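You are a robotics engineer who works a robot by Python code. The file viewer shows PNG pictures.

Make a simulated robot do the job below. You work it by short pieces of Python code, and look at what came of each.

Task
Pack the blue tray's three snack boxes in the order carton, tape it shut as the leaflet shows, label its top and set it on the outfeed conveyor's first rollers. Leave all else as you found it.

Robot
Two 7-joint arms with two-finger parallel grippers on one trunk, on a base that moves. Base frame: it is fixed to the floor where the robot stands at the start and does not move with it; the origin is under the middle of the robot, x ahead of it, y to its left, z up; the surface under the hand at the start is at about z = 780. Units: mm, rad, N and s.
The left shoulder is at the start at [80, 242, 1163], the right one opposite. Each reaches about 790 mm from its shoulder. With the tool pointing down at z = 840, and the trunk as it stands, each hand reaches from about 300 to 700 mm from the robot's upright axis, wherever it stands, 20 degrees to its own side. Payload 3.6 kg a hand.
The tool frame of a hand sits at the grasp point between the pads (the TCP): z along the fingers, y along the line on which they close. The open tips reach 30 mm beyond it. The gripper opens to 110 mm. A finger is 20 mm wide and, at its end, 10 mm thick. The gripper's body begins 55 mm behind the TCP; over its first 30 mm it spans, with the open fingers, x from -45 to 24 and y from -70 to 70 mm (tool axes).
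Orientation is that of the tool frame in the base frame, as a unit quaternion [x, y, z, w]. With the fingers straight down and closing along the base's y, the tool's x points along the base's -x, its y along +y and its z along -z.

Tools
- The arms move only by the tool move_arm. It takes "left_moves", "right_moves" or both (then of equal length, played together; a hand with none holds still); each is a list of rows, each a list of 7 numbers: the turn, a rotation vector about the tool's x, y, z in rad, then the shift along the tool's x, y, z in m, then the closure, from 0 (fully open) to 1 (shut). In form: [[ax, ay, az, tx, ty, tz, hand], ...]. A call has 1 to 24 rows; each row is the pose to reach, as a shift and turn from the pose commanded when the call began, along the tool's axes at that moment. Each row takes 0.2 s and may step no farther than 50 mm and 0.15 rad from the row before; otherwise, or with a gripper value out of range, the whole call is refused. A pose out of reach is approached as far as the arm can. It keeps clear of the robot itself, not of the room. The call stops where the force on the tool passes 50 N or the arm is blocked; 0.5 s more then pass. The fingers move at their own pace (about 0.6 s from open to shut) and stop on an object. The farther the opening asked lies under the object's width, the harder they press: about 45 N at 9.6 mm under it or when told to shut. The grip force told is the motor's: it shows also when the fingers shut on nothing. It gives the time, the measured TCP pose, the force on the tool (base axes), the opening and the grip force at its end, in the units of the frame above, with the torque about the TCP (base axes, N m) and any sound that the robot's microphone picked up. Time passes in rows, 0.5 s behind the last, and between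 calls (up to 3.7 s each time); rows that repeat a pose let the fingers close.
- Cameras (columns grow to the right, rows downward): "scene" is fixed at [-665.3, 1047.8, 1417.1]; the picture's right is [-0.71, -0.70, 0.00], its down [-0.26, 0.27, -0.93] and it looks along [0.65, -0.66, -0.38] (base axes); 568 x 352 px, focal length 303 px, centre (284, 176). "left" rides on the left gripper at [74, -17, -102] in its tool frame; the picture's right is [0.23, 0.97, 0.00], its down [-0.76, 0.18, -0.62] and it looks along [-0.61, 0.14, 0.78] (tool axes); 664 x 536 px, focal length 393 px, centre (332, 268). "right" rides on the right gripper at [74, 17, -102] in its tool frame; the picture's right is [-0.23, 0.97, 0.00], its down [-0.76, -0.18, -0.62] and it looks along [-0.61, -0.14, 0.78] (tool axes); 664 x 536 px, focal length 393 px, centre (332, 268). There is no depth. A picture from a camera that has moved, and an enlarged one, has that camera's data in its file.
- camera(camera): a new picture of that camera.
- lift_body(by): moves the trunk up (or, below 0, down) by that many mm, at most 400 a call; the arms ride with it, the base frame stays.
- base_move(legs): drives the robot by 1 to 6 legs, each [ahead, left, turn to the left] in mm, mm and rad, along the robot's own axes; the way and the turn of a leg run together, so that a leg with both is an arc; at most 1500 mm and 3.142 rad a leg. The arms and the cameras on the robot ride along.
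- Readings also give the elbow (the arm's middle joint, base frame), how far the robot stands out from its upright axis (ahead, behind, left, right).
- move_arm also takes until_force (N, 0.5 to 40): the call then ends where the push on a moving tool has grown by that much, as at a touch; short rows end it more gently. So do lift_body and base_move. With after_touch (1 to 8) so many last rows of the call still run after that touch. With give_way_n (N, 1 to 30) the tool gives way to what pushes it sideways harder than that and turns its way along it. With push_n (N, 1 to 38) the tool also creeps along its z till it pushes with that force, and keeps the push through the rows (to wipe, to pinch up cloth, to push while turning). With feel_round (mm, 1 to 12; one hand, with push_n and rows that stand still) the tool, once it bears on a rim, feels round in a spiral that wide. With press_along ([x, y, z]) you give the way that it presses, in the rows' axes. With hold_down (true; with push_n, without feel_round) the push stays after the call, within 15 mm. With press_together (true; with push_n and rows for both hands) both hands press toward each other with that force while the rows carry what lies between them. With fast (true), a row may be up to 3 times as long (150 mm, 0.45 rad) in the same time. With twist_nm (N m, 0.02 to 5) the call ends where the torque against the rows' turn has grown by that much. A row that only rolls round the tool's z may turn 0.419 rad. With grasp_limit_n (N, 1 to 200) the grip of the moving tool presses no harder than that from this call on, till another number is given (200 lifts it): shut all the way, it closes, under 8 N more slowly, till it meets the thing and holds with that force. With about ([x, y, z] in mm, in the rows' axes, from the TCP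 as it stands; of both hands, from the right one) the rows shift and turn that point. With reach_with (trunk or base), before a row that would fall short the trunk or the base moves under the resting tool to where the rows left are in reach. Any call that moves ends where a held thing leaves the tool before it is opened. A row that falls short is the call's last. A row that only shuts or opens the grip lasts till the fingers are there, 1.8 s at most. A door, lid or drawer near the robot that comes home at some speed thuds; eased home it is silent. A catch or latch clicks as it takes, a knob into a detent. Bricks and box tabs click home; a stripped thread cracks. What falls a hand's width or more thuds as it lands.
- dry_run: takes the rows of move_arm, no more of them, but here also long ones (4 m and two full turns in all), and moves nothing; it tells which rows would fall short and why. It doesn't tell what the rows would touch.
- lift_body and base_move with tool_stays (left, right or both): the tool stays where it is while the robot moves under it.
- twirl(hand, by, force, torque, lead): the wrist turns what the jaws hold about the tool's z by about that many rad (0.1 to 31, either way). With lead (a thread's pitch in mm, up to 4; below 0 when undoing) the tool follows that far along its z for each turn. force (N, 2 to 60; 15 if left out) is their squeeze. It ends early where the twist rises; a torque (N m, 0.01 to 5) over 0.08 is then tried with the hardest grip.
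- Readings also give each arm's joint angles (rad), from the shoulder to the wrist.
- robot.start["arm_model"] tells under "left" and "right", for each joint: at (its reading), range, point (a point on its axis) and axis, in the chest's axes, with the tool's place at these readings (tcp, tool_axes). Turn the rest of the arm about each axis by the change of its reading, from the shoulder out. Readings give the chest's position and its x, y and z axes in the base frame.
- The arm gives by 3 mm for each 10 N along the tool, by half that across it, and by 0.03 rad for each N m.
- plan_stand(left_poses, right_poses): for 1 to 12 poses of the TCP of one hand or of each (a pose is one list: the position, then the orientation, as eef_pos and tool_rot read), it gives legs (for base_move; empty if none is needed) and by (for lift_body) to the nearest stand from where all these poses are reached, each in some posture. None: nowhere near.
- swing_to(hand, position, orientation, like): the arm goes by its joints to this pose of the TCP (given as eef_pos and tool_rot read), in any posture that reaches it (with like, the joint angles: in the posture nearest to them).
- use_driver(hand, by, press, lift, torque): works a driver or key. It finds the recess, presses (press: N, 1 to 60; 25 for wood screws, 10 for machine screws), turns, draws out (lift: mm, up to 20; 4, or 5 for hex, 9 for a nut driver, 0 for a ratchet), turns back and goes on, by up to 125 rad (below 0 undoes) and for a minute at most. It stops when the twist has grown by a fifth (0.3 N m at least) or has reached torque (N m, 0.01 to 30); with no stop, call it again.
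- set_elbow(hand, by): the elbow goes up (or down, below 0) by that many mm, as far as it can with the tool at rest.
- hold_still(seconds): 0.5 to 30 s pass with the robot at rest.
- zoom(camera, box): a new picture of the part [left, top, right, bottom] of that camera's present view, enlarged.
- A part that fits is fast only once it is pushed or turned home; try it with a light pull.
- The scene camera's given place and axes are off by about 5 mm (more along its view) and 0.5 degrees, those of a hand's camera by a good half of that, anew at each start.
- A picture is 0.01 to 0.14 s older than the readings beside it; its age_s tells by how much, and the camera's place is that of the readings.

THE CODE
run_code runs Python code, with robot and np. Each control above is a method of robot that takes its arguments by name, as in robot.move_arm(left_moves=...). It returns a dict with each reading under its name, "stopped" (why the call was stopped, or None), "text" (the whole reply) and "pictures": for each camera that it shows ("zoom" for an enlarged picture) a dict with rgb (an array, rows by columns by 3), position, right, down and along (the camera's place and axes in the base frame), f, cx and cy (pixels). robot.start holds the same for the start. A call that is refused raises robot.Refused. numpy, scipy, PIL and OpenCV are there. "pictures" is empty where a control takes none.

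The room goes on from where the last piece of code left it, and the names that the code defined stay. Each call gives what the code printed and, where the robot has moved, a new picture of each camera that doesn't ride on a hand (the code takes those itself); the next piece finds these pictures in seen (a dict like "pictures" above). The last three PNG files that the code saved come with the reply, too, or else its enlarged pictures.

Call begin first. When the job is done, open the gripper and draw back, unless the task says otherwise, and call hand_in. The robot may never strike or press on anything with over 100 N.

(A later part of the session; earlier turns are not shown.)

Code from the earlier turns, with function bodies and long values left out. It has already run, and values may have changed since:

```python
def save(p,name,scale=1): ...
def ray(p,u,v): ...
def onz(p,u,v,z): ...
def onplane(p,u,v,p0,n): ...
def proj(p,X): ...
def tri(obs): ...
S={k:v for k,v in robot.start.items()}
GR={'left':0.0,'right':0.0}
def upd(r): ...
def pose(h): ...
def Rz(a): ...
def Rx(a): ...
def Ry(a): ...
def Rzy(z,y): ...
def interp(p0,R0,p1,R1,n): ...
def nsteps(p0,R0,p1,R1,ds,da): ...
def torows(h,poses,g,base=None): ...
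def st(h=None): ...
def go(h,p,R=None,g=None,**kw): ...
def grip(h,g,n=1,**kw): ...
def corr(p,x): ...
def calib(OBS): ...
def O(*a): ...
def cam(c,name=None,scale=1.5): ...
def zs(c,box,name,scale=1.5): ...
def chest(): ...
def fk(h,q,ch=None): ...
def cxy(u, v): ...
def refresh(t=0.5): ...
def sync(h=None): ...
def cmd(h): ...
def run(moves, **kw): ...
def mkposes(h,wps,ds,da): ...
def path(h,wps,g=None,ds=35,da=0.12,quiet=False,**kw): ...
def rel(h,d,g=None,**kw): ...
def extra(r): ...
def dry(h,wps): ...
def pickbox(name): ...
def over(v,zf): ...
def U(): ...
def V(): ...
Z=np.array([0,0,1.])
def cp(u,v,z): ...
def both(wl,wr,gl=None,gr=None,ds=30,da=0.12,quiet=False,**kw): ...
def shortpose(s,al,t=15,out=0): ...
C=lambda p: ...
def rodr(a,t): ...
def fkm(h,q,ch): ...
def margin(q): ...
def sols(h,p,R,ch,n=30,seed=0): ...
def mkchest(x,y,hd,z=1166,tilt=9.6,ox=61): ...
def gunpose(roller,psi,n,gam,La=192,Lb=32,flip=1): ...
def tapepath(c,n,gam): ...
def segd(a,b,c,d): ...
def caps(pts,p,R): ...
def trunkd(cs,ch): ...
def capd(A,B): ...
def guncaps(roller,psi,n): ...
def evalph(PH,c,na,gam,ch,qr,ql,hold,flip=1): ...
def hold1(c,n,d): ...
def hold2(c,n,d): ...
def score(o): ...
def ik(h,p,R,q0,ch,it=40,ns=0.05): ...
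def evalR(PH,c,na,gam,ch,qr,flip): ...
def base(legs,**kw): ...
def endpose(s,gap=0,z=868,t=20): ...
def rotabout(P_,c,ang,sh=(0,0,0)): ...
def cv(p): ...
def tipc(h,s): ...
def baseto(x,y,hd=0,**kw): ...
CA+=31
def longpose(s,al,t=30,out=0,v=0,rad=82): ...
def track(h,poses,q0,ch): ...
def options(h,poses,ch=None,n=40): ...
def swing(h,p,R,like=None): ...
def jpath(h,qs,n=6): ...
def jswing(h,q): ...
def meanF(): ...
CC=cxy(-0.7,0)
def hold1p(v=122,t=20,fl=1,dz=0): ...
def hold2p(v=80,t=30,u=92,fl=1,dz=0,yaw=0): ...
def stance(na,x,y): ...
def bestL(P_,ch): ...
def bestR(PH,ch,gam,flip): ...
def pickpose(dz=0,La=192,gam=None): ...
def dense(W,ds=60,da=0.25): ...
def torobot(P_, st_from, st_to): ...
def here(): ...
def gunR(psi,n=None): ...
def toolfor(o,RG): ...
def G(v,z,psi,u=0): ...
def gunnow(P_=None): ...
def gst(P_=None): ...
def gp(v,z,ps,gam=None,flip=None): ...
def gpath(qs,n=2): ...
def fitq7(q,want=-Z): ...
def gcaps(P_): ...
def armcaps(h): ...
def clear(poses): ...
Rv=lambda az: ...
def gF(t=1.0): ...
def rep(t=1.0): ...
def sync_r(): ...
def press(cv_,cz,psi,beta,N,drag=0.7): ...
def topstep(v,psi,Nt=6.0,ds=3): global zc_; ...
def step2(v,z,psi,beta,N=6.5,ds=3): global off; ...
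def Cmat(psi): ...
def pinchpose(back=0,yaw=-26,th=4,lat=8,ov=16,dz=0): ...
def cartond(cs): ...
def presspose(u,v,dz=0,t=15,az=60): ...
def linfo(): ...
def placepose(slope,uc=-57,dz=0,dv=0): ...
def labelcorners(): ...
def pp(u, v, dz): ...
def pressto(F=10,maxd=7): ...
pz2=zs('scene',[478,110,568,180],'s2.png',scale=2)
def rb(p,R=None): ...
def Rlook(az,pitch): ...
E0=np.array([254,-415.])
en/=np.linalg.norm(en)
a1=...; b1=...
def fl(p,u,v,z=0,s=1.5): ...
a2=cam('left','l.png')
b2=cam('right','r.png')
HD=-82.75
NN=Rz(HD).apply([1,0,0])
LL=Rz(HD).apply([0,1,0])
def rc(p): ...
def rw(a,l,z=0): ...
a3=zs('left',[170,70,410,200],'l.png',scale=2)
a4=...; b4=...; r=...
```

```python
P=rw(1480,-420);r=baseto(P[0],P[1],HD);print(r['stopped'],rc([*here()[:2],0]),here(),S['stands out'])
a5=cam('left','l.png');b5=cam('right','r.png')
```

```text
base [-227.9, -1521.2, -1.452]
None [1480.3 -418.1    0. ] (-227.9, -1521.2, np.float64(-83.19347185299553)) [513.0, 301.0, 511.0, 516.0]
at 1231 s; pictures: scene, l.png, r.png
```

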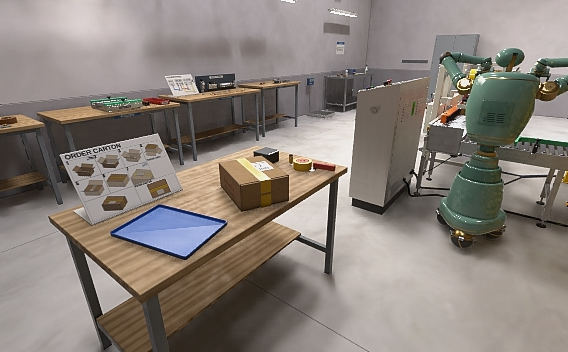

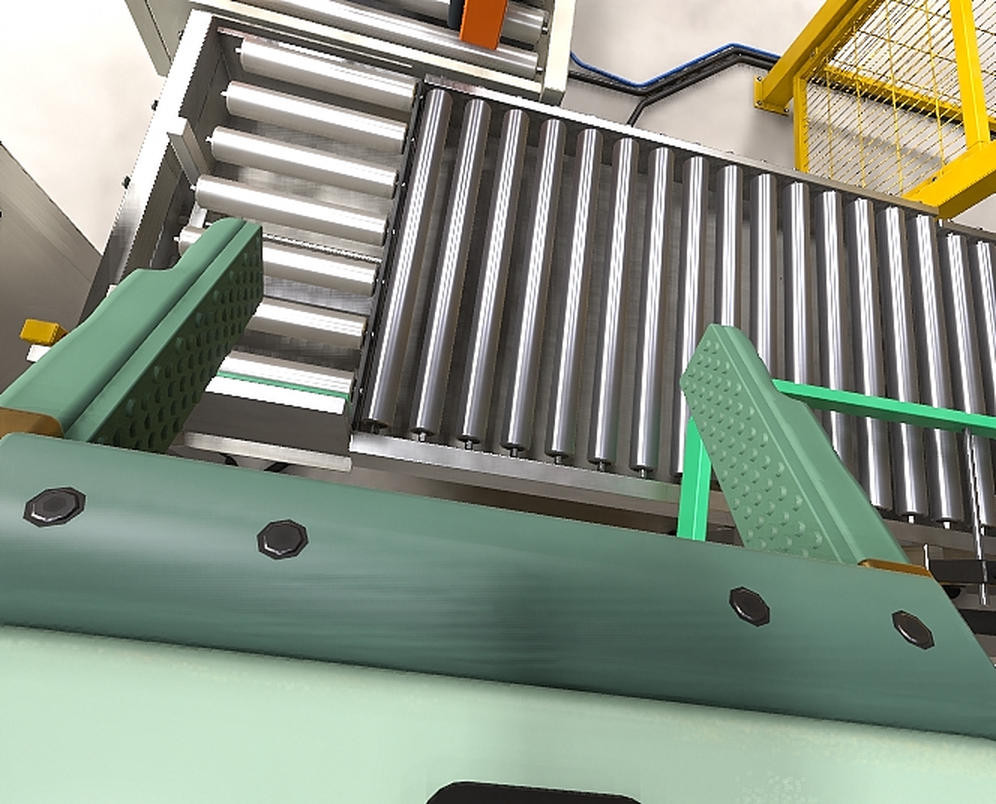

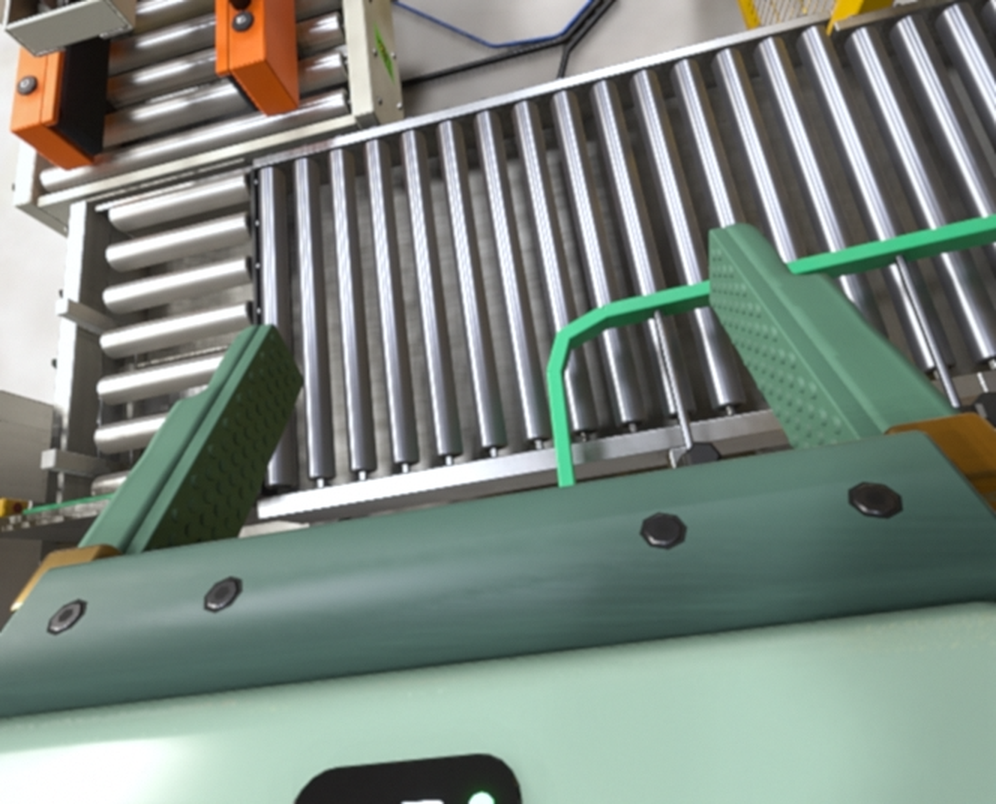

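```python
def T(n,*obs):
    X,e=tri([(p,u/1.5,v/1.5) for p,u,v in obs]);print(n,rc(X),e.round(1));return X
T('frame near outer corner',(a5,350,451),(b5,259,518),(a4,404,111),(b4,241,203))
T('frame near inner corner',(a5,356,432),(b5,259,499))
T('frame far corner',(a5,426,76),(b5,253,160))
T('axle2',(a5,423,438),(b5,321,484))
T('axle4',(a5,513,453),(b5,406,469))
T('axle6',(a5,602,467),(b5,494,453))
T('roller2 far top',(a5,480,99),(b5,305,159))
T('roller6 far top',(a5,628,139),(b5,450,122))
T('plate top right',(a4,411,28),(b4,190,138),(a5,345,405))
T('green end top',(a4,686,190),(b4,492,152))
T('green bend',(a4,712,66),(b4,483,12),(b5,556,336))
T('knob',(a4,800,168),(b4,589,69),(b5,699,457))
T('rod at rail',(a4,776,92),(b5,657,316))
for z in(650,):
    print([rc(fl(a5,u,v,z)) for u,v in((380,420),(440,92),(427,427),(480,101),(645,465),(663,150))])
print('cable',rc(fl(a4,350,249)),rc(fl(a4,650,308)))
```

```text
frame near outer corner [2039.9 -183.4  643.6] [3.8 1.2 1.5 3.6]
frame near inner corner [2063.3 -188.9  650.7] [1.4 1.4]
frame far corner [2600.5 -185.1  639.1] [2. 2.]
axle2 [2072.1 -267.6  635.7] [2. 2.]
axle4 [2073.2 -382.1  630.5] [2.1 2.1]
axle6 [2073.1 -498.9  634.5] [2.4 2.4]
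roller2 far top [2587.1 -267.7  632.4] [4.8 4.8]
roller6 far top [2589.3 -501.8  627.7] [4.1 4.1]
plate top right [2066.7 -180.8  756.4] [1.7 2.4 1.4]
green end top [1971.2 -579.9  703.5] [3.4 3.4]
green bend [2171.1 -601.1  729.1] [1.9 0.3 2.1]
knob [2006.7 -716.9  757.2] [2.2 0.8 1.5]
rod at rail [2178.  -716.   710.7] [2.2 2.2]
[array([2083.7, -213.7,  650. ]), array([2571.2, -209.2,  650. ]), array([2085.7, -269.4,  650. ]), array([2573.8, -267.9,  650. ]), array([2084.2, -550.4,  650. ]), array([2570. , -550.7,  650. ])]
cable [2160.4  -54.1    0. ] [2173. -843.    0.]
at 1231 s; pictures: none, as the robot has not moved
```

```python
def hold2h(c,ang,gap=0,zc=86,t=20,flip=(True,True)):
    # c: carton bottom centre, ang: azimuth of U (deg); returns left,right poses
    u=Rz(ang).apply([1,0,0]);v=Rz(ang).apply([0,1,0]);out=[];tt=np.radians(t)
    for s,fp in zip((1,-1),flip):
        i=-s*v;f=np.sin(tt)*i-np.cos(tt)*Z;e=np.cos(tt)*i+np.sin(tt)*Z
        k=np.array(c,float)+s*v*(157.3+1.5+gap)+zc*Z
        out.append((k-30*f-10*e,Rzy(f,-u if fp else u)))
    return out
ch=chest();x,y,hd=here()
for flip in((True,True),(False,False)):
    HP=hold2h(rb([500,0,950]),hd,gap=25,flip=flip)
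    for h,P in zip(('left','right'),HP):
        m,er,ez,td,qs=track(h,mkposes(h,[P],30,.1),np.array(S[h+'_joint angles']),ch);print(flip,h,round(m,2),round(er,1),round(ez),round(td),np.round(qs[-1],2).tolist())
print(S['chest position'],S['chest axes'])
```

```text
(True, True) left 0.23 0.7 1251 105 [2.11, 0.88, -1.9, 1.75, -1.52, 1.49, -1.23]
(True, True) right 0.26 1.4 1202 101 [1.84, 0.89, -1.52, 1.75, -1.77, 1.71, 1.92]
(False, False) left 0.26 0.7 1202 99 [1.84, 0.9, -1.53, 1.75, -1.77, 1.71, 1.9]
(False, False) right 0.23 1.4 1253 106 [2.12, 0.86, -1.9, 1.75, -1.51, 1.48, -1.2]
[-224.6, -1578.3, 1179.0] [[0.1173, -0.9809, -0.1549], [0.9929, 0.1187, 0.0], [0.0184, -0.1538, 0.9879]]
at 1231 s; pictures: none, as the robot has not moved
```

```python
HP=hold2h(rb([500,0,950]),hd,gap=25)
r=both([HP[0]],[HP[1]],da=.12);print(r['bad'],S['left_joint angles'],S['right_joint angles'],S['stands out'],S['left_elbow'],S['right_elbow'])
TG=hold2h(rw(2330,-360,650),HD)
def pl(P): return [float(x) for x in P[0]]+[float(x) for x in P[1].as_quat()]
TG2=hold2h(rw(2330,-360,800),HD,gap=30)
r=robot.plan_stand(left_poses=[pl(TG[0]),pl(TG2[0])],right_poses=[pl(TG[1]),pl(TG2[1])]);print(r['text'])
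for a in(1740,1780,1820):
  for dz in(0,-100,-200):
    P=rw(a,-380);chs=mkchest(P[0],P[1],HD,z=1179+dz,tilt=9,ox=56)
    out=[]
    for h,k in(('left',0),('right',1)):
        q,e,pts=ik(h,TG[k][0],TG[k][1],np.array(S[h+'_joint angles']),chs,it=80);out.append((round(e,1),round(margin(q),2),np.round(q,2).tolist(),rc(pts[3]).round().tolist()))
    print(a,dz,out)
```

```text
left [   34.6 -1994.   1061. ] z [-0.34, -0.04, -0.94] y [-0.12, 0.99, 0.0] F [0.2, 0.3, -0.2] T [-0.01, 0.02, -0.01] w 110.4 gf 0.1
right [ -369.8 -2042.9  1061.4] z [0.34, 0.05, -0.94] y [-0.12, 0.99, 0.01] F [0.1, 0.6, -0.3] T [0.03, 0.03, 0.01] w 109.5 gf 0.0
False [2.22, 0.843, -2.053, 1.74, -1.4, 1.398, -1.243] [1.894, 0.881, -1.602, 1.742, -1.717, 1.662, 1.92] [572.0, 301.0, 534.0, 530.0] [256.4, -1748.5, 1273.2] [-656.7, -1865.7, 1214.7]
legs: [[225.0, 75.0, 0.0]]
by: -200.0
1740 0 [(np.float64(0.0), np.float64(0.59), [1.46, 0.43, -1.97, 0.89, -1.31, 1.05, -1.62], [2096.0, -31.0, 1087.0]), (np.float64(0.0), np.float64(0.79), [1.33, 0.39, -1.66, 0.89, -1.69, 1.18, 1.62], [2090.0, -714.0, 1058.0])]
1740 -100 [(np.float64(0.0), np.float64(0.58), [1.68, 0.56, -1.99, 1.17, -1.39, 1.16, -1.47], [2093.0, 5.0, 1052.0]), (np.float64(0.0), np.float64(0.9), [1.52, 0.52, -1.66, 1.17, -1.73, 1.32, 1.76], [2093.0, -752.0, 1014.0])]
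1740 -200 [(np.float64(0.0), np.float64(0.58), [1.89, 0.61, -1.99, 1.28, -1.4, 1.32, -1.45], [2084.0, 20.0, 1008.0]), (np.float64(0.0), np.float64(0.92), [1.7, 0.57, -1.65, 1.28, -1.72, 1.49, 1.79], [2093.0, -767.0, 966.0])]
1780 0 [(np.float64(0.0), np.float64(0.58), [1.48, 0.57, -1.99, 1.18, -1.43, 0.94, -1.41], [2122.0, 7.0, 1098.0]), (np.float64(0.0), np.float64(0.88), [1.33, 0.53, -1.69, 1.18, -1.76, 1.1, 1.83], [2116.0, -754.0, 1062.0])]
1780 -100 [(np.float64(0.0), np.float64(0.58), [1.7, 0.68, -1.99, 1.41, -1.49, 1.09, -1.3], [2115.0, 36.0, 1058.0]), (np.float64(0.0), np.float64(0.89), [1.51, 0.64, -1.67, 1.41, -1.79, 1.27, 1.92], [2117.0, -784.0, 1016.0])]
1780 -200 [(np.float64(0.0), np.float64(0.58), [1.92, 0.73, -1.99, 1.51, -1.46, 1.27, -1.3], [2104.0, 49.0, 1013.0]), (np.float64(0.0), np.float64(0.92), [1.7, 0.68, -1.64, 1.51, -1.76, 1.45, 1.93], [2116.0, -796.0, 966.0])]
1820 0 [(np.float64(0.0), np.float64(0.58), [1.48, 0.68, -1.99, 1.41, -1.57, 0.88, -1.22], [2145.0, 36.0, 1102.0]), (np.float64(0.0), np.float64(0.85), [1.32, 0.63, -1.72, 1.41, -1.85, 1.05, 2.0], [2141.0, -782.0, 1066.0])]
1820 -100 [(np.float64(0.0), np.float64(0.58), [1.71, 0.78, -1.99, 1.62, -1.6, 1.05, -1.15], [2136.0, 62.0, 1060.0]), (np.float64(0.0), np.float64(0.88), [1.51, 0.73, -1.69, 1.62, -1.85, 1.23, 2.07], [2140.0, -808.0, 1017.0])]
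1820 -200 [(np.float64(0.0), np.float64(0.58), [1.94, 0.82, -1.99, 1.72, -1.53, 1.23, -1.17], [2124.0, 72.0, 1014.0]), (np.float64(0.0), np.float64(0.8), [1.7, 0.77, -1.64, 1.72, -1.8, 1.42, 2.06], [2139.0, -819.0, 966.0])]
at 1237 s; pictures: scene
```

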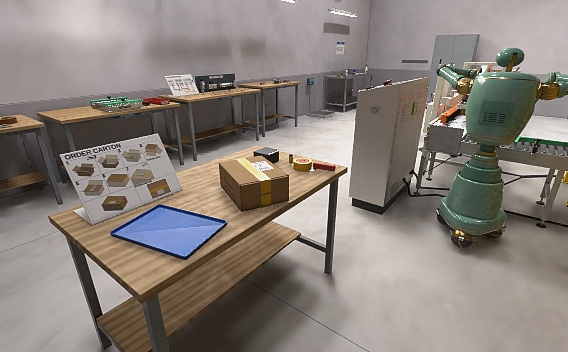

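```python
P=rw(250,-420);r=baseto(P[0],P[1],HD);print(r['stopped'],rc([*here()[:2],0]),here())
qL0=np.array(S['left_joint angles']);qR0=np.array(S['right_joint angles'])
C0=np.array([CC[0],CC[1],782.])
def carrypath(stc,n=12,z1=60):
    x,y,hd=stc;cS=np.array([x,y,0])+Rz(hd).apply([470,0,782+z1])
    return [hold2h(cS+(C0+z1*Z-cS)*k/n,hd+(CA-hd)*k/n) for k in range(n+1)]+[hold2h(C0+z*Z,CA) for z in(30,0)]
for hd_ in(45,50,55,60):
  for dist,lat in((440,200),(440,240),(480,160),(480,200),(480,240),(520,160),(520,200)):
    c=C0[:2]-Rz(hd_).apply([dist,-lat,0])[:2];de=(c-E0)@en
    if de<245: continue
    chs=mkchest(c[0],c[1],hd_,z=1179,tilt=9,ox=56);W=carrypath((c[0],c[1],hd_));o=[]
    for h,k,q0 in(('left',0,qL0),('right',1,qR0)):
        m,er,ez,td,qs=track(h,[w[k] for w in W],q0,chs);o.append('m %.2f e %.0f ez %.0f td %.0f %s'%(margin(qs[-1]),er,ez,td,np.round(qs[-1],1).tolist()))
    print(hd_,dist,lat,c.round(),round(de),o)
```

```text
base [-386.5, -302.3, -1.452]
None [ 251.1 -421.6    0. ] (-386.5, -302.3, np.float64(-83.19347185299553))
45 440 200 [-73.  43.] 267 ['m 0.43 e 0 ez 1180 td 96 [1.8, 0.2, -2.0, 2.1, -2.3, 1.1, 0.6]', 'm 0.78 e 0 ez 1152 td 151 [1.6, 0.9, -1.8, 1.3, -1.7, 1.6, 0.9]']
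45 440 240 [-102.   71.] 292 ['m 0.49 e 0 ez 1169 td 91 [1.7, 0.1, -1.9, 2.0, -2.3, 1.2, 0.6]', 'm 0.76 e 0 ez 1153 td 151 [1.6, 1.0, -1.8, 1.2, -1.7, 1.7, 0.7]']
45 480 160 [-73. -14.] 274 ['m 0.47 e 0 ez 1176 td 117 [1.8, 0.4, -2.0, 2.0, -2.3, 1.1, 0.4]', 'm 0.79 e 0 ez 1147 td 146 [1.6, 0.8, -1.8, 1.1, -1.6, 1.6, 0.9]']
45 480 200 [-102.   14.] 299 ['m 0.56 e 0 ez 1175 td 105 [1.8, 0.2, -2.0, 2.0, -2.2, 1.1, 0.5]', 'm 0.77 e 0 ez 1148 td 147 [1.6, 0.8, -1.8, 1.0, -1.6, 1.7, 0.7]']
45 480 240 [-130.   43.] 323 ['m 0.51 e 0 ez 1170 td 93 [1.7, 0.1, -1.9, 1.8, -2.2, 1.1, 0.5]', 'm 0.75 e 0 ez 1147 td 147 [1.6, 0.8, -1.8, 0.9, -1.6, 1.7, 0.6]']
45 520 160 [-102.  -42.] 306 ['m 0.60 e 0 ez 1178 td 116 [1.8, 0.4, -2.0, 1.9, -2.1, 1.0, 0.3]', 'm 0.70 e 0 ez 1140 td 136 [1.6, 0.6, -1.8, 0.7, -1.6, 1.7, 0.6]']
45 520 200 [-130.  -14.] 330 ['m 0.62 e 0 ez 1176 td 105 [1.8, 0.2, -1.9, 1.8, -2.1, 1.1, 0.3]', 'm 0.55 e 0 ez 1137 td 135 [1.6, 0.6, -1.8, 0.6, -1.6, 1.8, 0.5]']
50 440 200 [-57.   4.] 256 ['m 0.47 e 0 ez 1175 td 108 [1.8, 0.3, -2.0, 2.0, -2.3, 1.1, 0.4]', 'm 0.79 e 0 ez 1153 td 151 [1.6, 1.0, -1.8, 1.4, -1.7, 1.6, 1.0]']
50 440 240 [-88.  30.] 283 ['m 0.53 e 0 ez 1170 td 95 [1.7, 0.1, -1.9, 1.9, -2.2, 1.1, 0.4]', 'm 0.78 e 0 ez 1154 td 151 [1.6, 1.0, -1.8, 1.3, -1.7, 1.6, 0.8]']
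50 480 160 [-52. -52.] 258 ['m 0.51 e 0 ez 1177 td 119 [1.8, 0.4, -2.0, 2.0, -2.2, 1.1, 0.3]', 'm 0.81 e 0 ez 1148 td 149 [1.6, 0.8, -1.8, 1.2, -1.6, 1.6, 1.0]']
50 480 200 [-83. -27.] 285 ['m 0.60 e 0 ez 1176 td 108 [1.8, 0.3, -2.0, 1.9, -2.2, 1.1, 0.3]', 'm 0.79 e 0 ez 1149 td 150 [1.6, 0.9, -1.8, 1.1, -1.6, 1.6, 0.9]']
50 480 240 [-113.   -1.] 312 ['m 0.54 e 0 ez 1172 td 96 [1.7, 0.1, -1.9, 1.8, -2.1, 1.1, 0.3]', 'm 0.77 e 0 ez 1148 td 151 [1.6, 0.9, -1.8, 1.0, -1.6, 1.7, 0.7]']
50 520 160 [-78. -83.] 287 ['m 0.60 e 0 ez 1178 td 118 [1.8, 0.4, -2.0, 1.8, -2.0, 1.0, 0.1]', 'm 0.80 e 0 ez 1142 td 142 [1.6, 0.7, -1.8, 0.9, -1.6, 1.7, 0.8]']
50 520 200 [-108.  -57.] 314 ['m 0.62 e 0 ez 1176 td 107 [1.8, 0.2, -1.9, 1.8, -2.0, 1.0, 0.1]', 'm 0.75 e 0 ez 1142 td 143 [1.6, 0.7, -1.8, 0.8, -1.6, 1.7, 0.7]']
55 440 240 [-70. -10.] 270 ['m 0.56 e 0 ez 1173 td 98 [1.8, 0.2, -1.9, 1.9, -2.2, 1.1, 0.3]', 'm 0.79 e 0 ez 1154 td 151 [1.6, 1.1, -1.8, 1.4, -1.6, 1.6, 1.0]']
55 480 200 [-60. -66.] 267 ['m 0.61 e 0 ez 1177 td 110 [1.8, 0.3, -2.0, 1.9, -2.1, 1.0, 0.1]', 'm 0.81 e 0 ez 1149 td 151 [1.6, 1.0, -1.8, 1.2, -1.6, 1.6, 1.0]']
55 480 240 [-93. -43.] 297 ['m 0.56 e 0 ez 1173 td 98 [1.8, 0.2, -1.9, 1.8, -2.0, 1.0, 0.1]', 'm 0.79 e 0 ez 1150 td 151 [1.6, 1.0, -1.8, 1.1, -1.6, 1.6, 0.8]']
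55 520 160 [ -50. -122.] 265 ['m 0.61 e 0 ez 1177 td 119 [1.8, 0.4, -2.0, 1.8, -1.9, 1.0, -0.1]', 'm 0.82 e 0 ez 1144 td 147 [1.6, 0.8, -1.7, 1.1, -1.6, 1.6, 1.0]']
55 520 200 [-83. -99.] 294 ['m 0.62 e 0 ez 1175 td 108 [1.8, 0.3, -1.9, 1.7, -1.9, 1.0, -0.1]', 'm 0.81 e 0 ez 1144 td 147 [1.6, 0.8, -1.8, 1.0, -1.6, 1.6, 0.8]']
60 440 240 [-49. -49.] 254 ['m 0.58 e 0 ez 1175 td 100 [1.8, 0.2, -1.9, 1.8, -2.1, 1.0, 0.1]', 'm 0.80 e 0 ez 1155 td 151 [1.6, 1.2, -1.8, 1.4, -1.7, 1.5, 1.1]']
60 480 200 [ -34. -103.] 246 ['m 0.62 e 0 ez 1176 td 111 [1.8, 0.3, -1.9, 1.8, -2.0, 1.0, -0.1]', 'm 0.82 e 0 ez 1150 td 151 [1.6, 1.0, -1.7, 1.3, -1.6, 1.5, 1.1]']
60 480 240 [-69. -83.] 278 ['m 0.57 e 0 ez 1173 td 99 [1.7, 0.2, -1.9, 1.7, -1.9, 1.0, -0.1]', 'm 0.81 e 0 ez 1151 td 151 [1.6, 1.1, -1.8, 1.2, -1.6, 1.6, 1.0]']
60 520 200 [ -54. -138.] 271 ['m 0.63 e 0 ez 1173 td 109 [1.8, 0.3, -1.9, 1.6, -1.8, 1.0, -0.3]', 'm 0.82 e 0 ez 1145 td 151 [1.6, 0.9, -1.7, 1.1, -1.6, 1.6, 1.0]']
at 1246 s; pictures: scene
```

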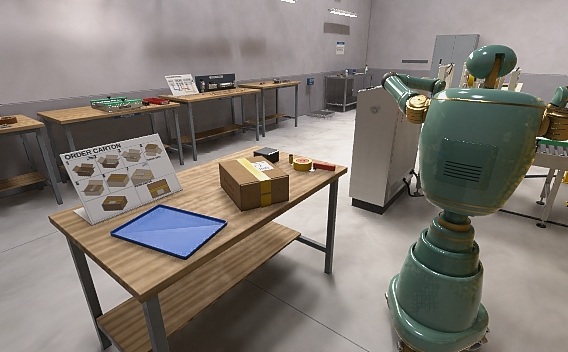

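```python
r=baseto(-300,-180,55);print(r['stopped'],here())
STP=(-60,-66,55)
HP=hold2h(C0+170*Z,CA,gap=25)
HPn=[torobot(P,STP,here()) for P in HP]
r=both([HPn[0]],[HPn[1]],da=.1);print(r['bad'],S['left_joint angles'],S['right_joint angles'])
if not r['bad']:
    r=baseto(*STP);print(r['stopped'],here())
    r=both([HP[0]],[HP[1]]);print(r['bad'])
    a6=cam('left','l.png');b6=cam('right','r.png')
```

```text
> cut short: leg 1
base [-299.8, -176.3, 0.964]
None (-299.8, -176.3, np.float64(55.23313145061136))
left [ -55.2  164.5 1061.3] z [0.32, -0.1, -0.94] y [-0.31, -0.95, 0.0] F [0.4, 0.0, -0.6] T [-0.01, 0.0, 0.04] w 110.4 gf 0.2
right [ 332.6   40.2 1062.5] z [-0.33, 0.11, -0.94] y [-0.31, -0.95, -0.0] F [0.1, 0.0, 0.5] T [-0.02, -0.02, 0.02] w 109.5 gf 0.0
False [2.227, 0.37, -1.908, 1.981, -1.559, 1.094, -0.061] [1.981, 0.983, -1.791, 1.187, -1.761, 2.023, 0.817]
base [-60.3, -59.7, 0.953]
None (-60.3, -59.7, np.float64(54.60287787596745))
left [ 185.9  275.9 1062.3] z [0.32, -0.1, -0.94] y [-0.31, -0.95, -0.0] F [-0.5, 0.5, -0.3] T [0.0, -0.01, -0.01] w 110.4 gf 0.0
right [ 573.1  150.2 1062.6] z [-0.33, 0.11, -0.94] y [-0.31, -0.95, -0.0] F [0.1, -0.5, 0.2] T [-0.02, 0.0, 0.0] w 109.5 gf 0.0
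False
at 1263 s; pictures: scene, l.png, r.png
```

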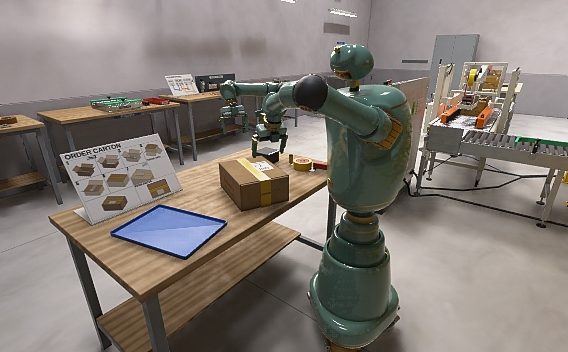

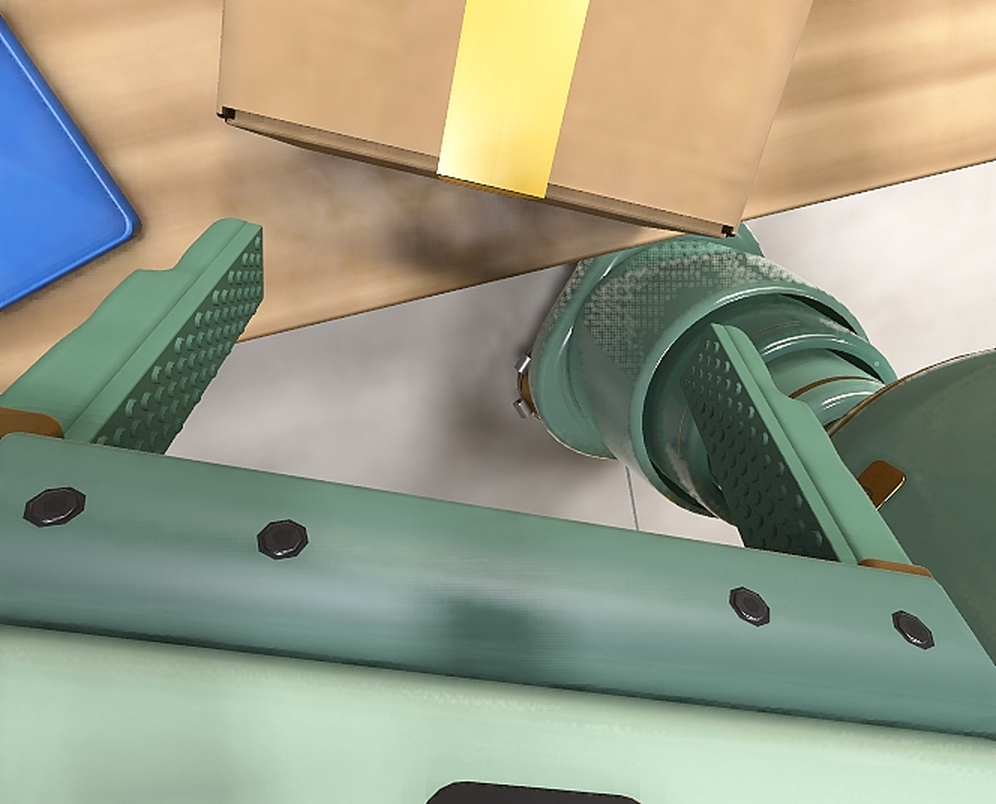

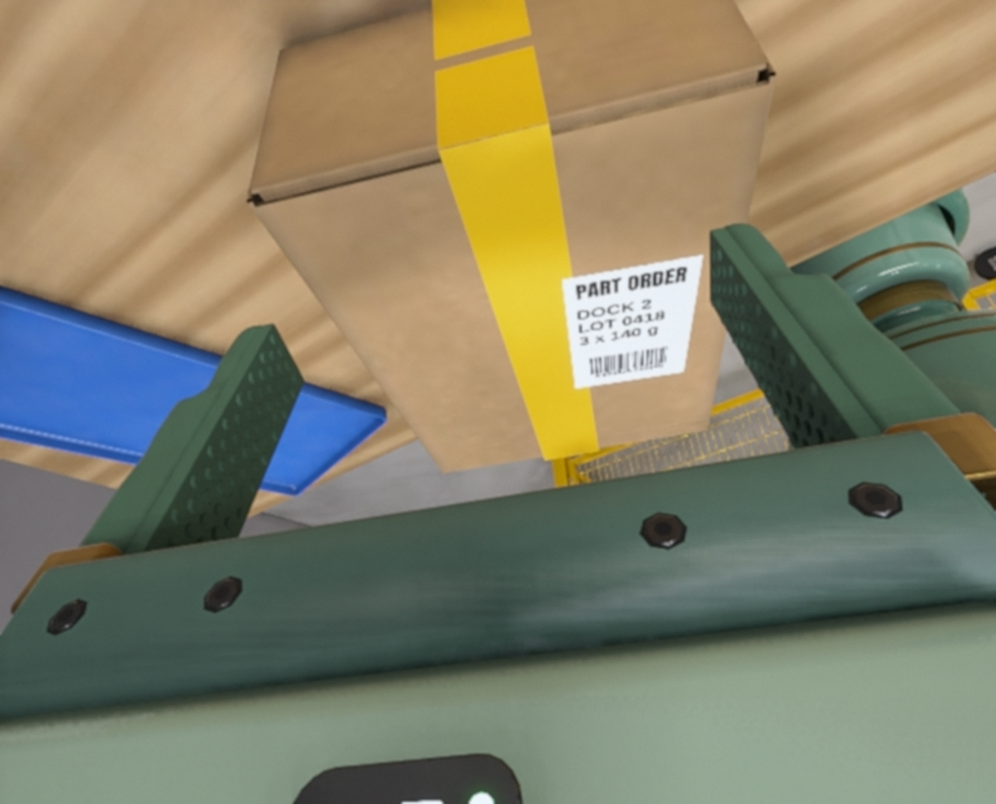

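```python
for p,pts in((a6,[(217,116),(737,238)]),(b6,[(248,200),(775,73),(445,472),(708,430)])):
    for u,v in pts: print(cv(fl(p,u,v,906)).round(1))
for u,v in((280,52),): print(cv(fl(b6,u,v,782)).round(1))
HP=hold2h(C0,CA,gap=20)
dry('left',[HP[0]]);dry('right',[HP[1]]);
```

```text
[115.  159.3 906. ]
[-119.   158.1  906. ]
[ 115.9 -148.4  906. ]
[-116.2 -149.   906. ]
[116.4 168.1 906. ]
[-118.   167.9  906. ]
[ 115.9 -148.4  782. ]
every row is in reach
every row is in reach
at 1265 s; pictures: scene
```

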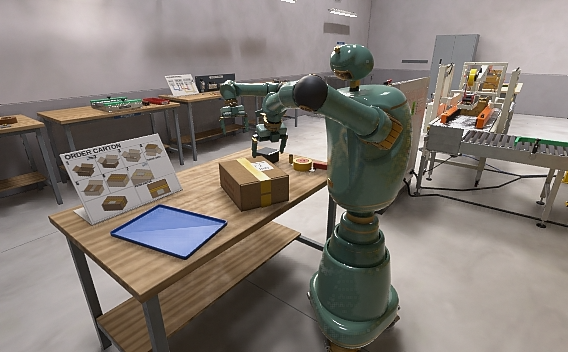

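```python
C0=cp(0,4,782)
H1=hold2h(C0+70*Z,CA,gap=22);H2=hold2h(C0,CA,gap=20,zc=82)
r=both([H1[0]],[H1[1]],quiet=True)
r=both([H2[0]],[H2[1]],ds=15,until_force=6);print(r['stopped'])
if not r['bad']:
    H3=hold2h(C0,CA,gap=5,zc=82)
    r=both([H3[0]],[H3[1]],ds=4,until_force=3);print(r['stopped'])
    still=[[0,0,0,0,0,0,0]]*10
    r=upd(robot.move_arm(left_moves=still,right_moves=still,push_n=10,press_together=True));extra(r);sync();st()
    print(r['text'])
    for h in('left','right'):
        p,R=pose(h);print(cv(p+R.apply([0,0,30])).round(1))
    cam('left','l.png');cam('right','r.png')
```

```text
left [187.7 273.4 887.8] z [0.33, -0.11, -0.94] y [-0.31, -0.95, 0.0] F [0.6, 0.6, -1.1] T [0.04, 0.02, 0.01] w 110.4 gf 0.0
right [563.4 153.4 888.9] z [-0.33, 0.11, -0.94] y [-0.31, -0.95, -0.0] F [0.5, 0.4, -0.1] T [-0.04, -0.02, -0.01] w 109.5 gf 0.2
None
left [201.5 269.3 887.3] z [0.33, -0.11, -0.94] y [-0.31, -0.95, 0.0] F [1.0, 0.0, 0.4] T [0.02, -0.03, 0.01] w 110.4 gf 0.1
right [550.2 157.5 888.4] z [-0.33, 0.11, -0.94] y [-0.31, -0.95, -0.0] F [-0.7, -0.2, 0.0] T [0.03, -0.02, 0.0] w 109.5 gf 0.0
None
left [207.4 267.6 888.1] z [0.31, -0.11, -0.94] y [-0.31, -0.95, 0.01] F [-8.3, 3.2, 0.4] T [0.1, 0.25, -0.06] w 110.4 gf 0.1
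right [546.3 159.3 890.1] z [-0.31, 0.11, -0.94] y [-0.31, -0.95, -0.01] F [9.7, -3.6, -0.4] T [-0.08, -0.24, 0.03] w 109.5 gf 0.1
clock: 1275.0
left_eef_pos: [207.4, 267.6, 888.1]
left_tool_rot: [0.973, -0.154, 0.166, 0.029]
left_contact_force: [-10.0, 3.4, 0.4]
left_mean force: [-6.51, 2.34, 0.14]
left_ft_torque: [0.08, 0.23, -0.05]
left_grip_width: 110.4
left_grasp_force: 0.1
left_joint angles: [1.887, 0.206, -2.128, 1.855, -1.929, 0.826, 0.22]
left_elbow: [-69.9, 412.4, 1217.0]
right_eef_pos: [546.3, 159.3, 890.1]
right_tool_rot: [0.974, -0.154, -0.166, -0.029]
right_contact_force: [8.9, -4.1, 0.3]
right_mean force: [7.26, -2.43, -0.18]
right_ft_torque: [-0.08, -0.22, -0.01]
right_grip_width: 109.5
right_grasp_force: 0.1
right_joint angles: [1.58, 0.963, -1.714, 1.258, -1.677, 1.56, 1.018]
right_elbow: [491.6, -118.3, 1144.0]
left joints allow a turn about the tool's z of: [3.316, -3.491]
right joints allow a turn about the tool's z of: [1.92, -4.014]
trunk travel left (down, up): [-295.0, 468.0]
robot x, y, heading: [-60.3, -59.7, 0.953]
stands out: [606.0, 311.0, 345.0, 547.0]
chest position: [-27.1, -16.5, 1181.9]
chest axes: [[0.5707, 0.807, -0.1517], [-0.8165, 0.5774, 0.0002], [0.0877, 0.1238, 0.9884]]
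[ -0.6 170.4 859.8]
[   1.1 -165.5  861.8]
at 1276 s; pictures: scene, l.png, r.png
```

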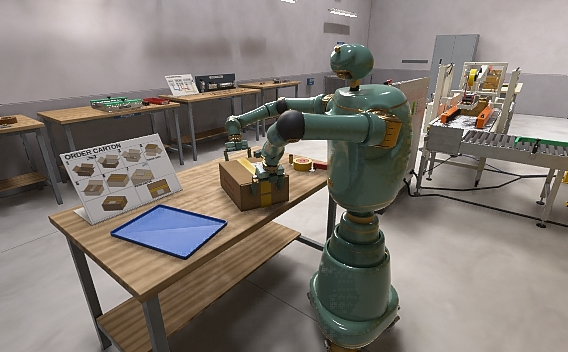

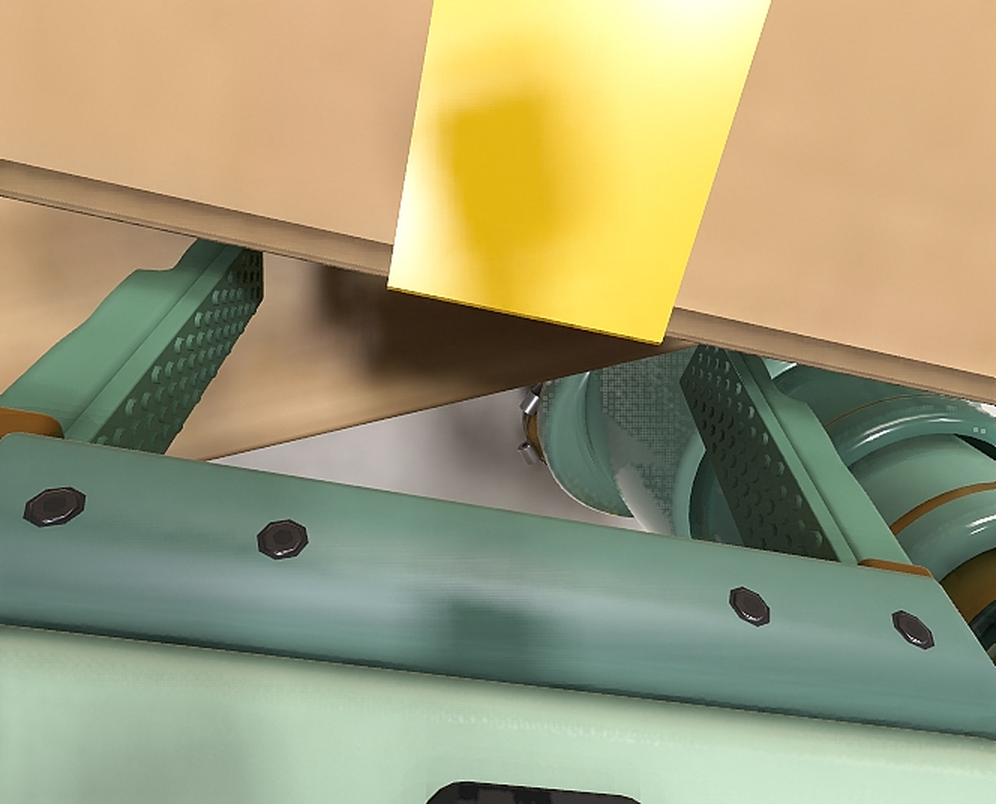

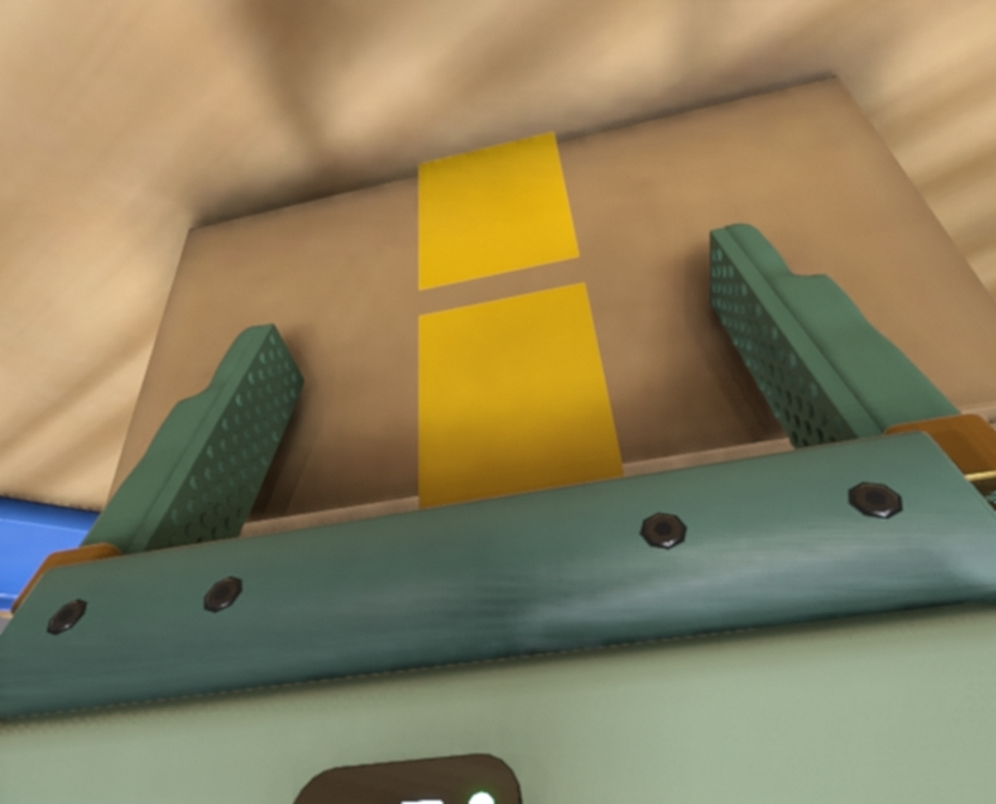

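```python
SQ=18
r=upd(robot.move_arm(left_moves=still,right_moves=still,push_n=SQ,press_together=True));extra(r);sync();st()
def mid(): return (pose('left')[0]+pose('right')[0])/2
def carry(sh=(0,0,0),ang=0,ds=8,da=1.5,F=None,quiet=False):
    sync();F=F or SQ
    n=int(max(1,np.ceil(np.linalg.norm(sh)/ds),np.ceil(abs(ang)/da)));assert n<=23,n
    c=mid();A=[];B=[]
    for k in list(range(1,n+1))+[n]:
        A.append(rotabout(cmd('left'),c,ang*k/n,np.array(sh,float)*k/n));B.append(rotabout(cmd('right'),c,ang*k/n,np.array(sh,float)*k/n))
    r=run({'left':(A,0),'right':(B,0)},push_n=F,press_together=True)
    if not quiet: st()
    return r
def holdF(s=1.0):
    r=upd(robot.hold_still(seconds=s));a=np.array(r['left_mean force']);b=np.array(r['right_mean force']);print('L',a,'R',b,'sum',(a+b).round(2),'gap',np.linalg.norm(pose('left')[0]-pose('right')[0]).round(1));return a+b
holdF()
b7=cam('right')
r=carry([0,0,20],ds=3);print(r['bad'])
holdF();b8=cam('right','r1.png');holdF(5);b9=cam('right','r.png')
def tapegap(p):
    im=p['rgb'].astype(int);col=im[:330,330];ye=(col[:,0]-col[:,2]>130)
    e=np.where(np.diff(ye.astype(int))!=0)[0];return e.tolist()
print(tapegap(b7),tapegap(b8),tapegap(b9))
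```

```text
left [207.7 267.5 888.2] z [0.31, -0.1, -0.95] y [-0.31, -0.95, 0.01] F [-15.7, 5.1, -0.3] T [0.14, 0.4, -0.07] w 110.4 gf 0.1
right [545.8 159.  890.5] z [-0.31, 0.1, -0.95] y [-0.31, -0.95, -0.0] F [16.3, -5.1, -0.9] T [-0.14, -0.45, 0.13] w 109.5 gf 0.1
L [-16.7   4.6   0. ] R [17.4 -5.3 -0.2] sum [ 0.7 -0.7 -0.2] gap 355.1
left [206.7 267.8 906.7] z [0.3, -0.1, -0.95] y [-0.31, -0.95, 0.01] F [-16.6, 6.1, -1.0] T [0.15, 0.48, -0.09] w 110.4 gf 0.1
right [545.8 158.4 909.7] z [-0.3, 0.1, -0.95] y [-0.31, -0.95, -0.0] F [18.3, -6.0, -0.6] T [-0.14, -0.5, 0.18] w 109.5 gf 0.0
False
L [-18.9   5.8  -0. ] R [17.6 -5.6 -0.4] sum [-1.3  0.2 -0.4] gap 356.3
L [-18.6   6.1   0.2] R [17.5 -5.6 -0.5] sum [-1.1  0.5 -0.3] gap 356.3
[99, 182, 199, 309] [77, 152, 166] [76, 152, 166]
at 1292 s; pictures: scene, r1.png, r.png
```

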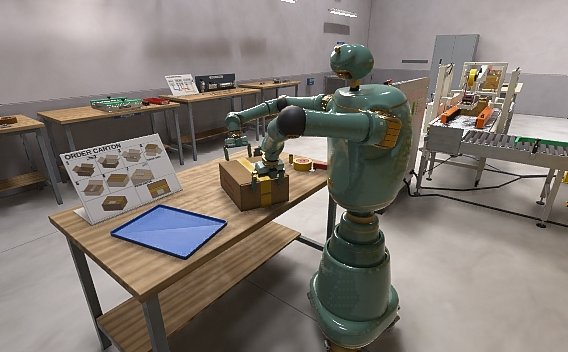

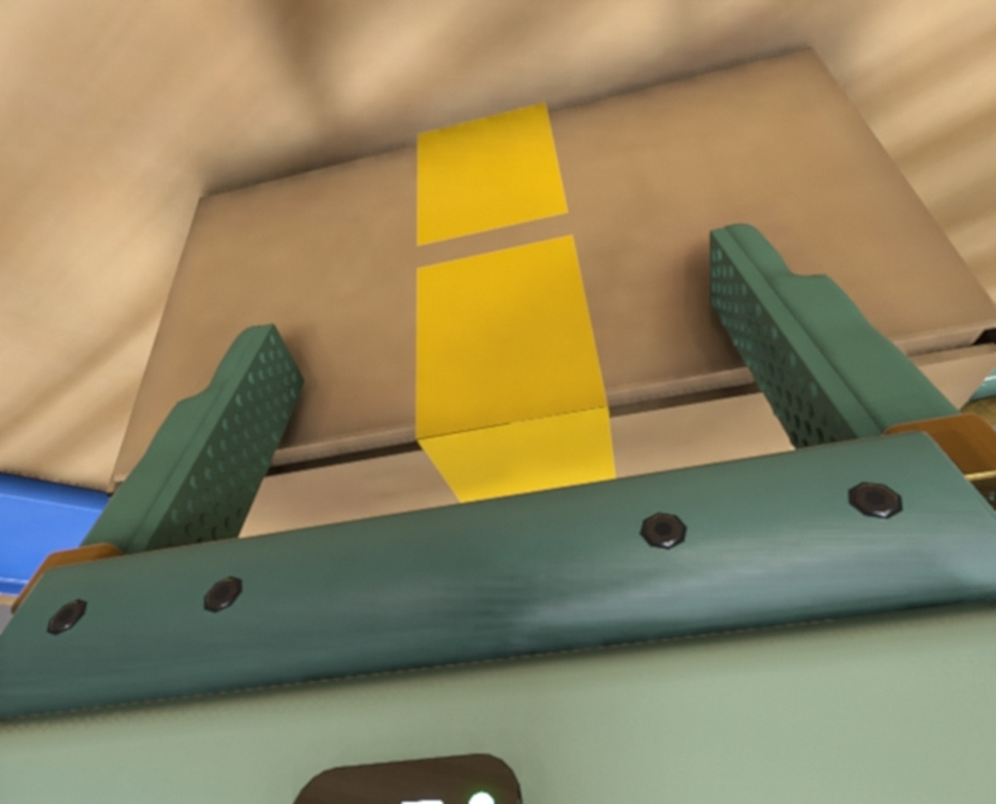

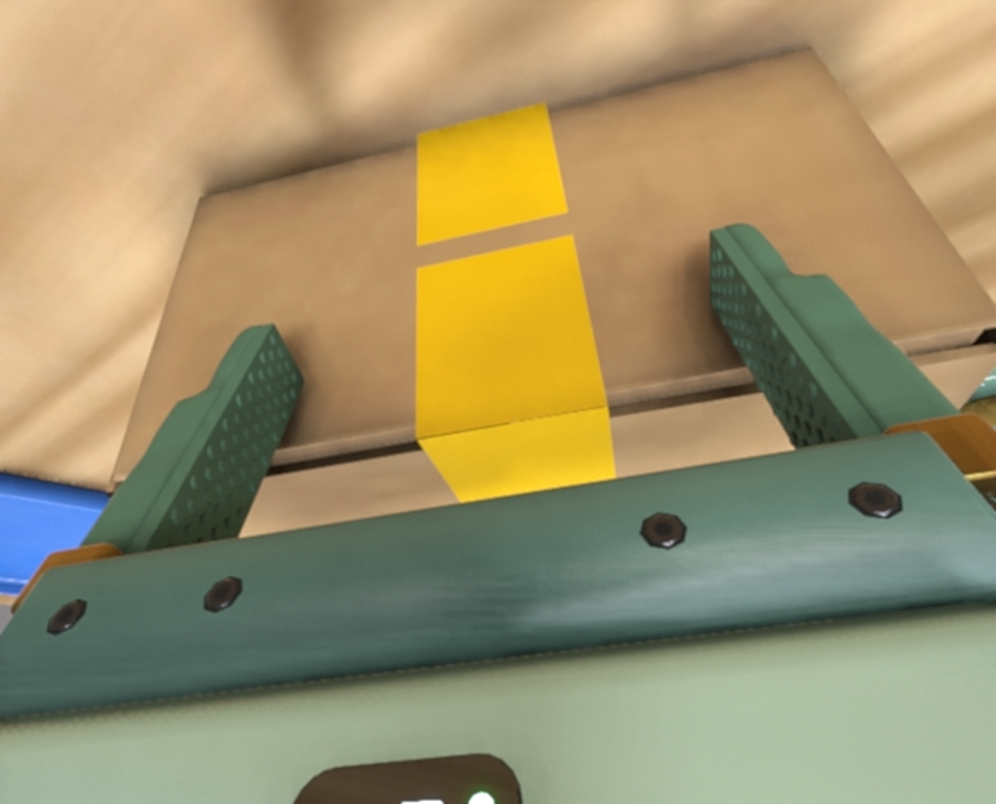

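```python
def step2h(d,n=1,**kw):
    rows={}
    for h in('left','right'):
        R=pose(h)[1];t=R.inv().apply(np.array(d,float))/1000
        rows[h+'_moves']=[[0,0,0,*[float(x) for x in t*(k+1)/n],0] for k in range(n)]
    r=upd(robot.move_arm(**rows,**kw));extra(r);sync()
    print(np.round(d,1),'z',round(pose('left')[0][2],1),round(pose('right')[0][2],1),'FL',S['left_contact_force'],'FR',S['right_contact_force'],r['stopped'])
    return r
step2h([0,0,-2]);holdF(0.6)
step2h([0,0,-2]);holdF(0.6)
step2h([0,0,-4],2);holdF(0.6)
step2h([0,0,-10],5,until_force=3);holdF(0.6)
print(tapegap(cam('right','r.png')))
```

```text
[ 0  0 -2] z 905.0 907.8 FL [-19.3, 6.5, -0.6] FR [17.0, -5.6, 0.9] None
L [-18.7   6.1   0.4] R [17.8 -5.2  0.6] sum [-0.9  0.9  1. ] gap 356.0
[ 0  0 -2] z 903.9 905.2 FL [-19.0, 6.4, -0.5] FR [17.5, -4.7, 1.2] None
L [-18.9   6.2   0.8] R [17.6 -5.6  0.7] sum [-1.3  0.6  1.5] gap 354.0
[ 0  0 -4] z 899.4 902.5 FL [-18.8, 6.8, 0.5] FR [17.4, -5.2, 0.8] None
L [-19.    6.4   0.6] R [17.8 -5.2  0.3] sum [-1.3  1.2  0.9] gap 354.1
[  0   0 -10] z 889.8 891.1 FL [-16.5, 5.8, 0.8] FR [18.5, -6.5, 0.5] None
L [-17.1   5.3   0.5] R [18.8 -6.2  0.9] sum [ 1.7 -0.9  1.4] gap 352.4
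[96, 179, 195, 310, 327]
at 1302 s; pictures: scene, r.png
```

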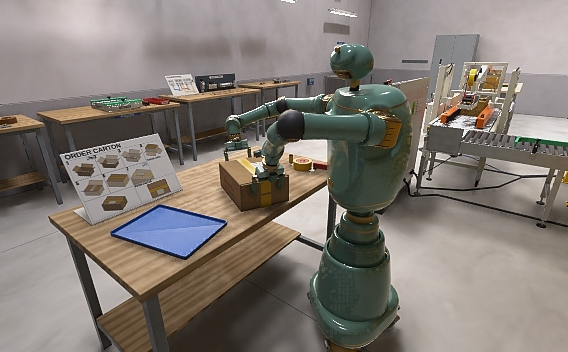

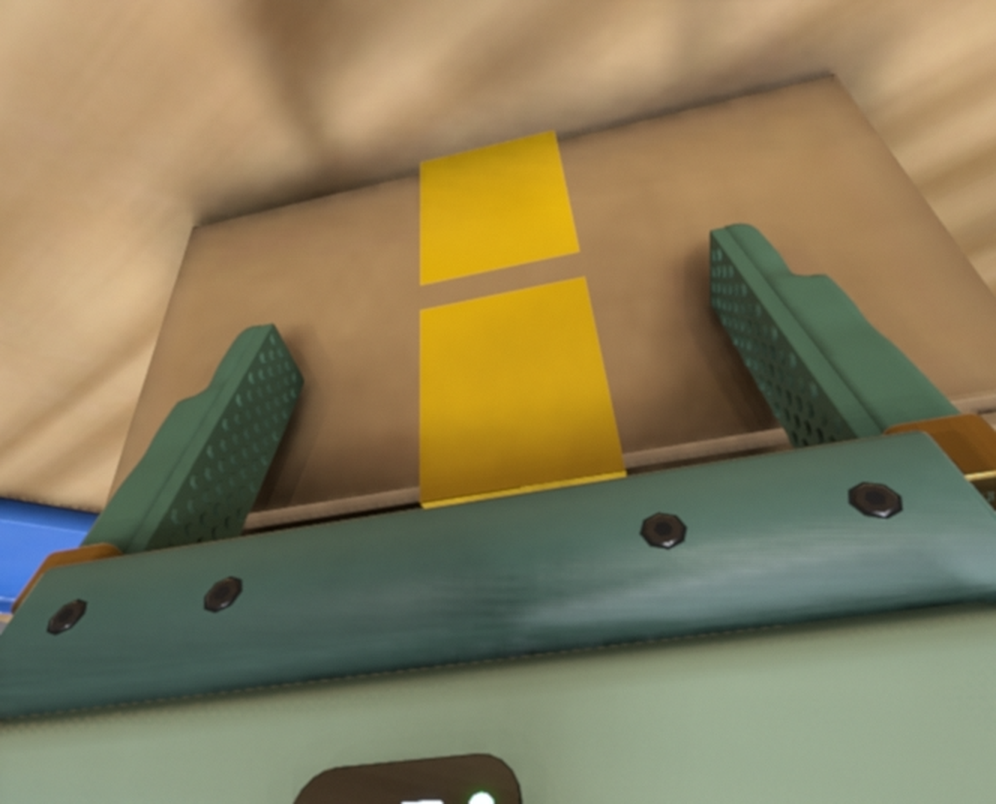

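```python
H2=hold2h(C0,CA,gap=15,zc=82)
def shift2(dl,dr,n=4,**kw):
    rows={}
    for h,d in(('left',dl),('right',dr)):
        R=pose(h)[1];t=R.inv().apply(np.array(d,float))/1000
        rows[h+'_moves']=[[0,0,0,*[float(x) for x in t*(k+1)/n],GR[h]] for k in range(n)]
    r=upd(robot.move_arm(**rows,**kw));extra(r);sync();return r
shift2(V()*22,-V()*22);st()
ch=chest()
for t in(35,45,55,65,80):
    HP=hold2h(C0,CA,gap=0,zc=82,t=t);o=[]
    for h,P in zip(('left','right'),HP):
        m,er,ez,td,qs=track(h,mkposes(h,[P],30,.1),np.array(S[h+'_joint angles']),ch);o.append('m %.2f e %.0f ez %.0f td %.0f %s'%(margin(qs[-1]),er,ez,td,np.round(qs[-1],1).tolist()))
    print(t,o)
zs('right',[120,180,250,300],'r1.png');zs('right',[440,120,570,240],'r2.png');
```

```text
left [192.8 272.8 890.9] z [0.33, -0.11, -0.94] y [-0.31, -0.95, 0.0] F [-0.5, 1.2, -0.6] T [-0.03, 0.0, 0.0] w 110.4 gf 0.2
right [558.4 154.8 888.3] z [-0.33, 0.11, -0.94] y [-0.31, -0.95, -0.0] F [0.2, 0.1, -0.1] T [-0.01, 0.03, 0.03] w 109.5 gf 0.0
35 ['m 0.53 e 0 ez 1145 td 119 [1.6, 0.4, -2.0, 2.0, -2.3, 0.8, 0.3]', 'm 0.90 e 0 ez 1126 td 151 [1.5, 0.9, -1.7, 1.0, -1.5, 1.7, 0.7]']
45 ['m 0.39 e 0 ez 1090 td 120 [1.4, 0.6, -1.8, 2.0, -2.5, 0.7, 0.3]', 'm 0.65 e 0 ez 1108 td 146 [1.4, 0.8, -1.7, 0.7, -1.4, 1.9, 0.4]']
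55 ['m 0.40 e 0 ez 1015 td 120 [1.0, 0.6, -1.5, 2.0, -2.5, 0.6, -0.0]', 'm 0.04 e 11 ez 1073 td 129 [1.4, 0.5, -1.9, 0.1, -1.4, 2.5, -0.2]']
65 ['m 0.54 e 0 ez 987 td 120 [0.9, 0.7, -1.4, 2.0, -2.3, 0.4, -0.2]', 'm 0.30 e 52 ez 1069 td 128 [1.4, 0.6, -1.8, 0.3, -1.2, 2.3, 0.0]']
80 ['m 0.69 e 0 ez 985 td 120 [1.1, 0.7, -1.7, 1.8, -1.9, -0.2, -0.2]', 'm 0.10 e 91 ez 1063 td 131 [1.3, 0.6, -1.6, 0.1, -1.4, 2.6, -0.2]']
at 1307 s; pictures: scene, r1.png, r2.png
```

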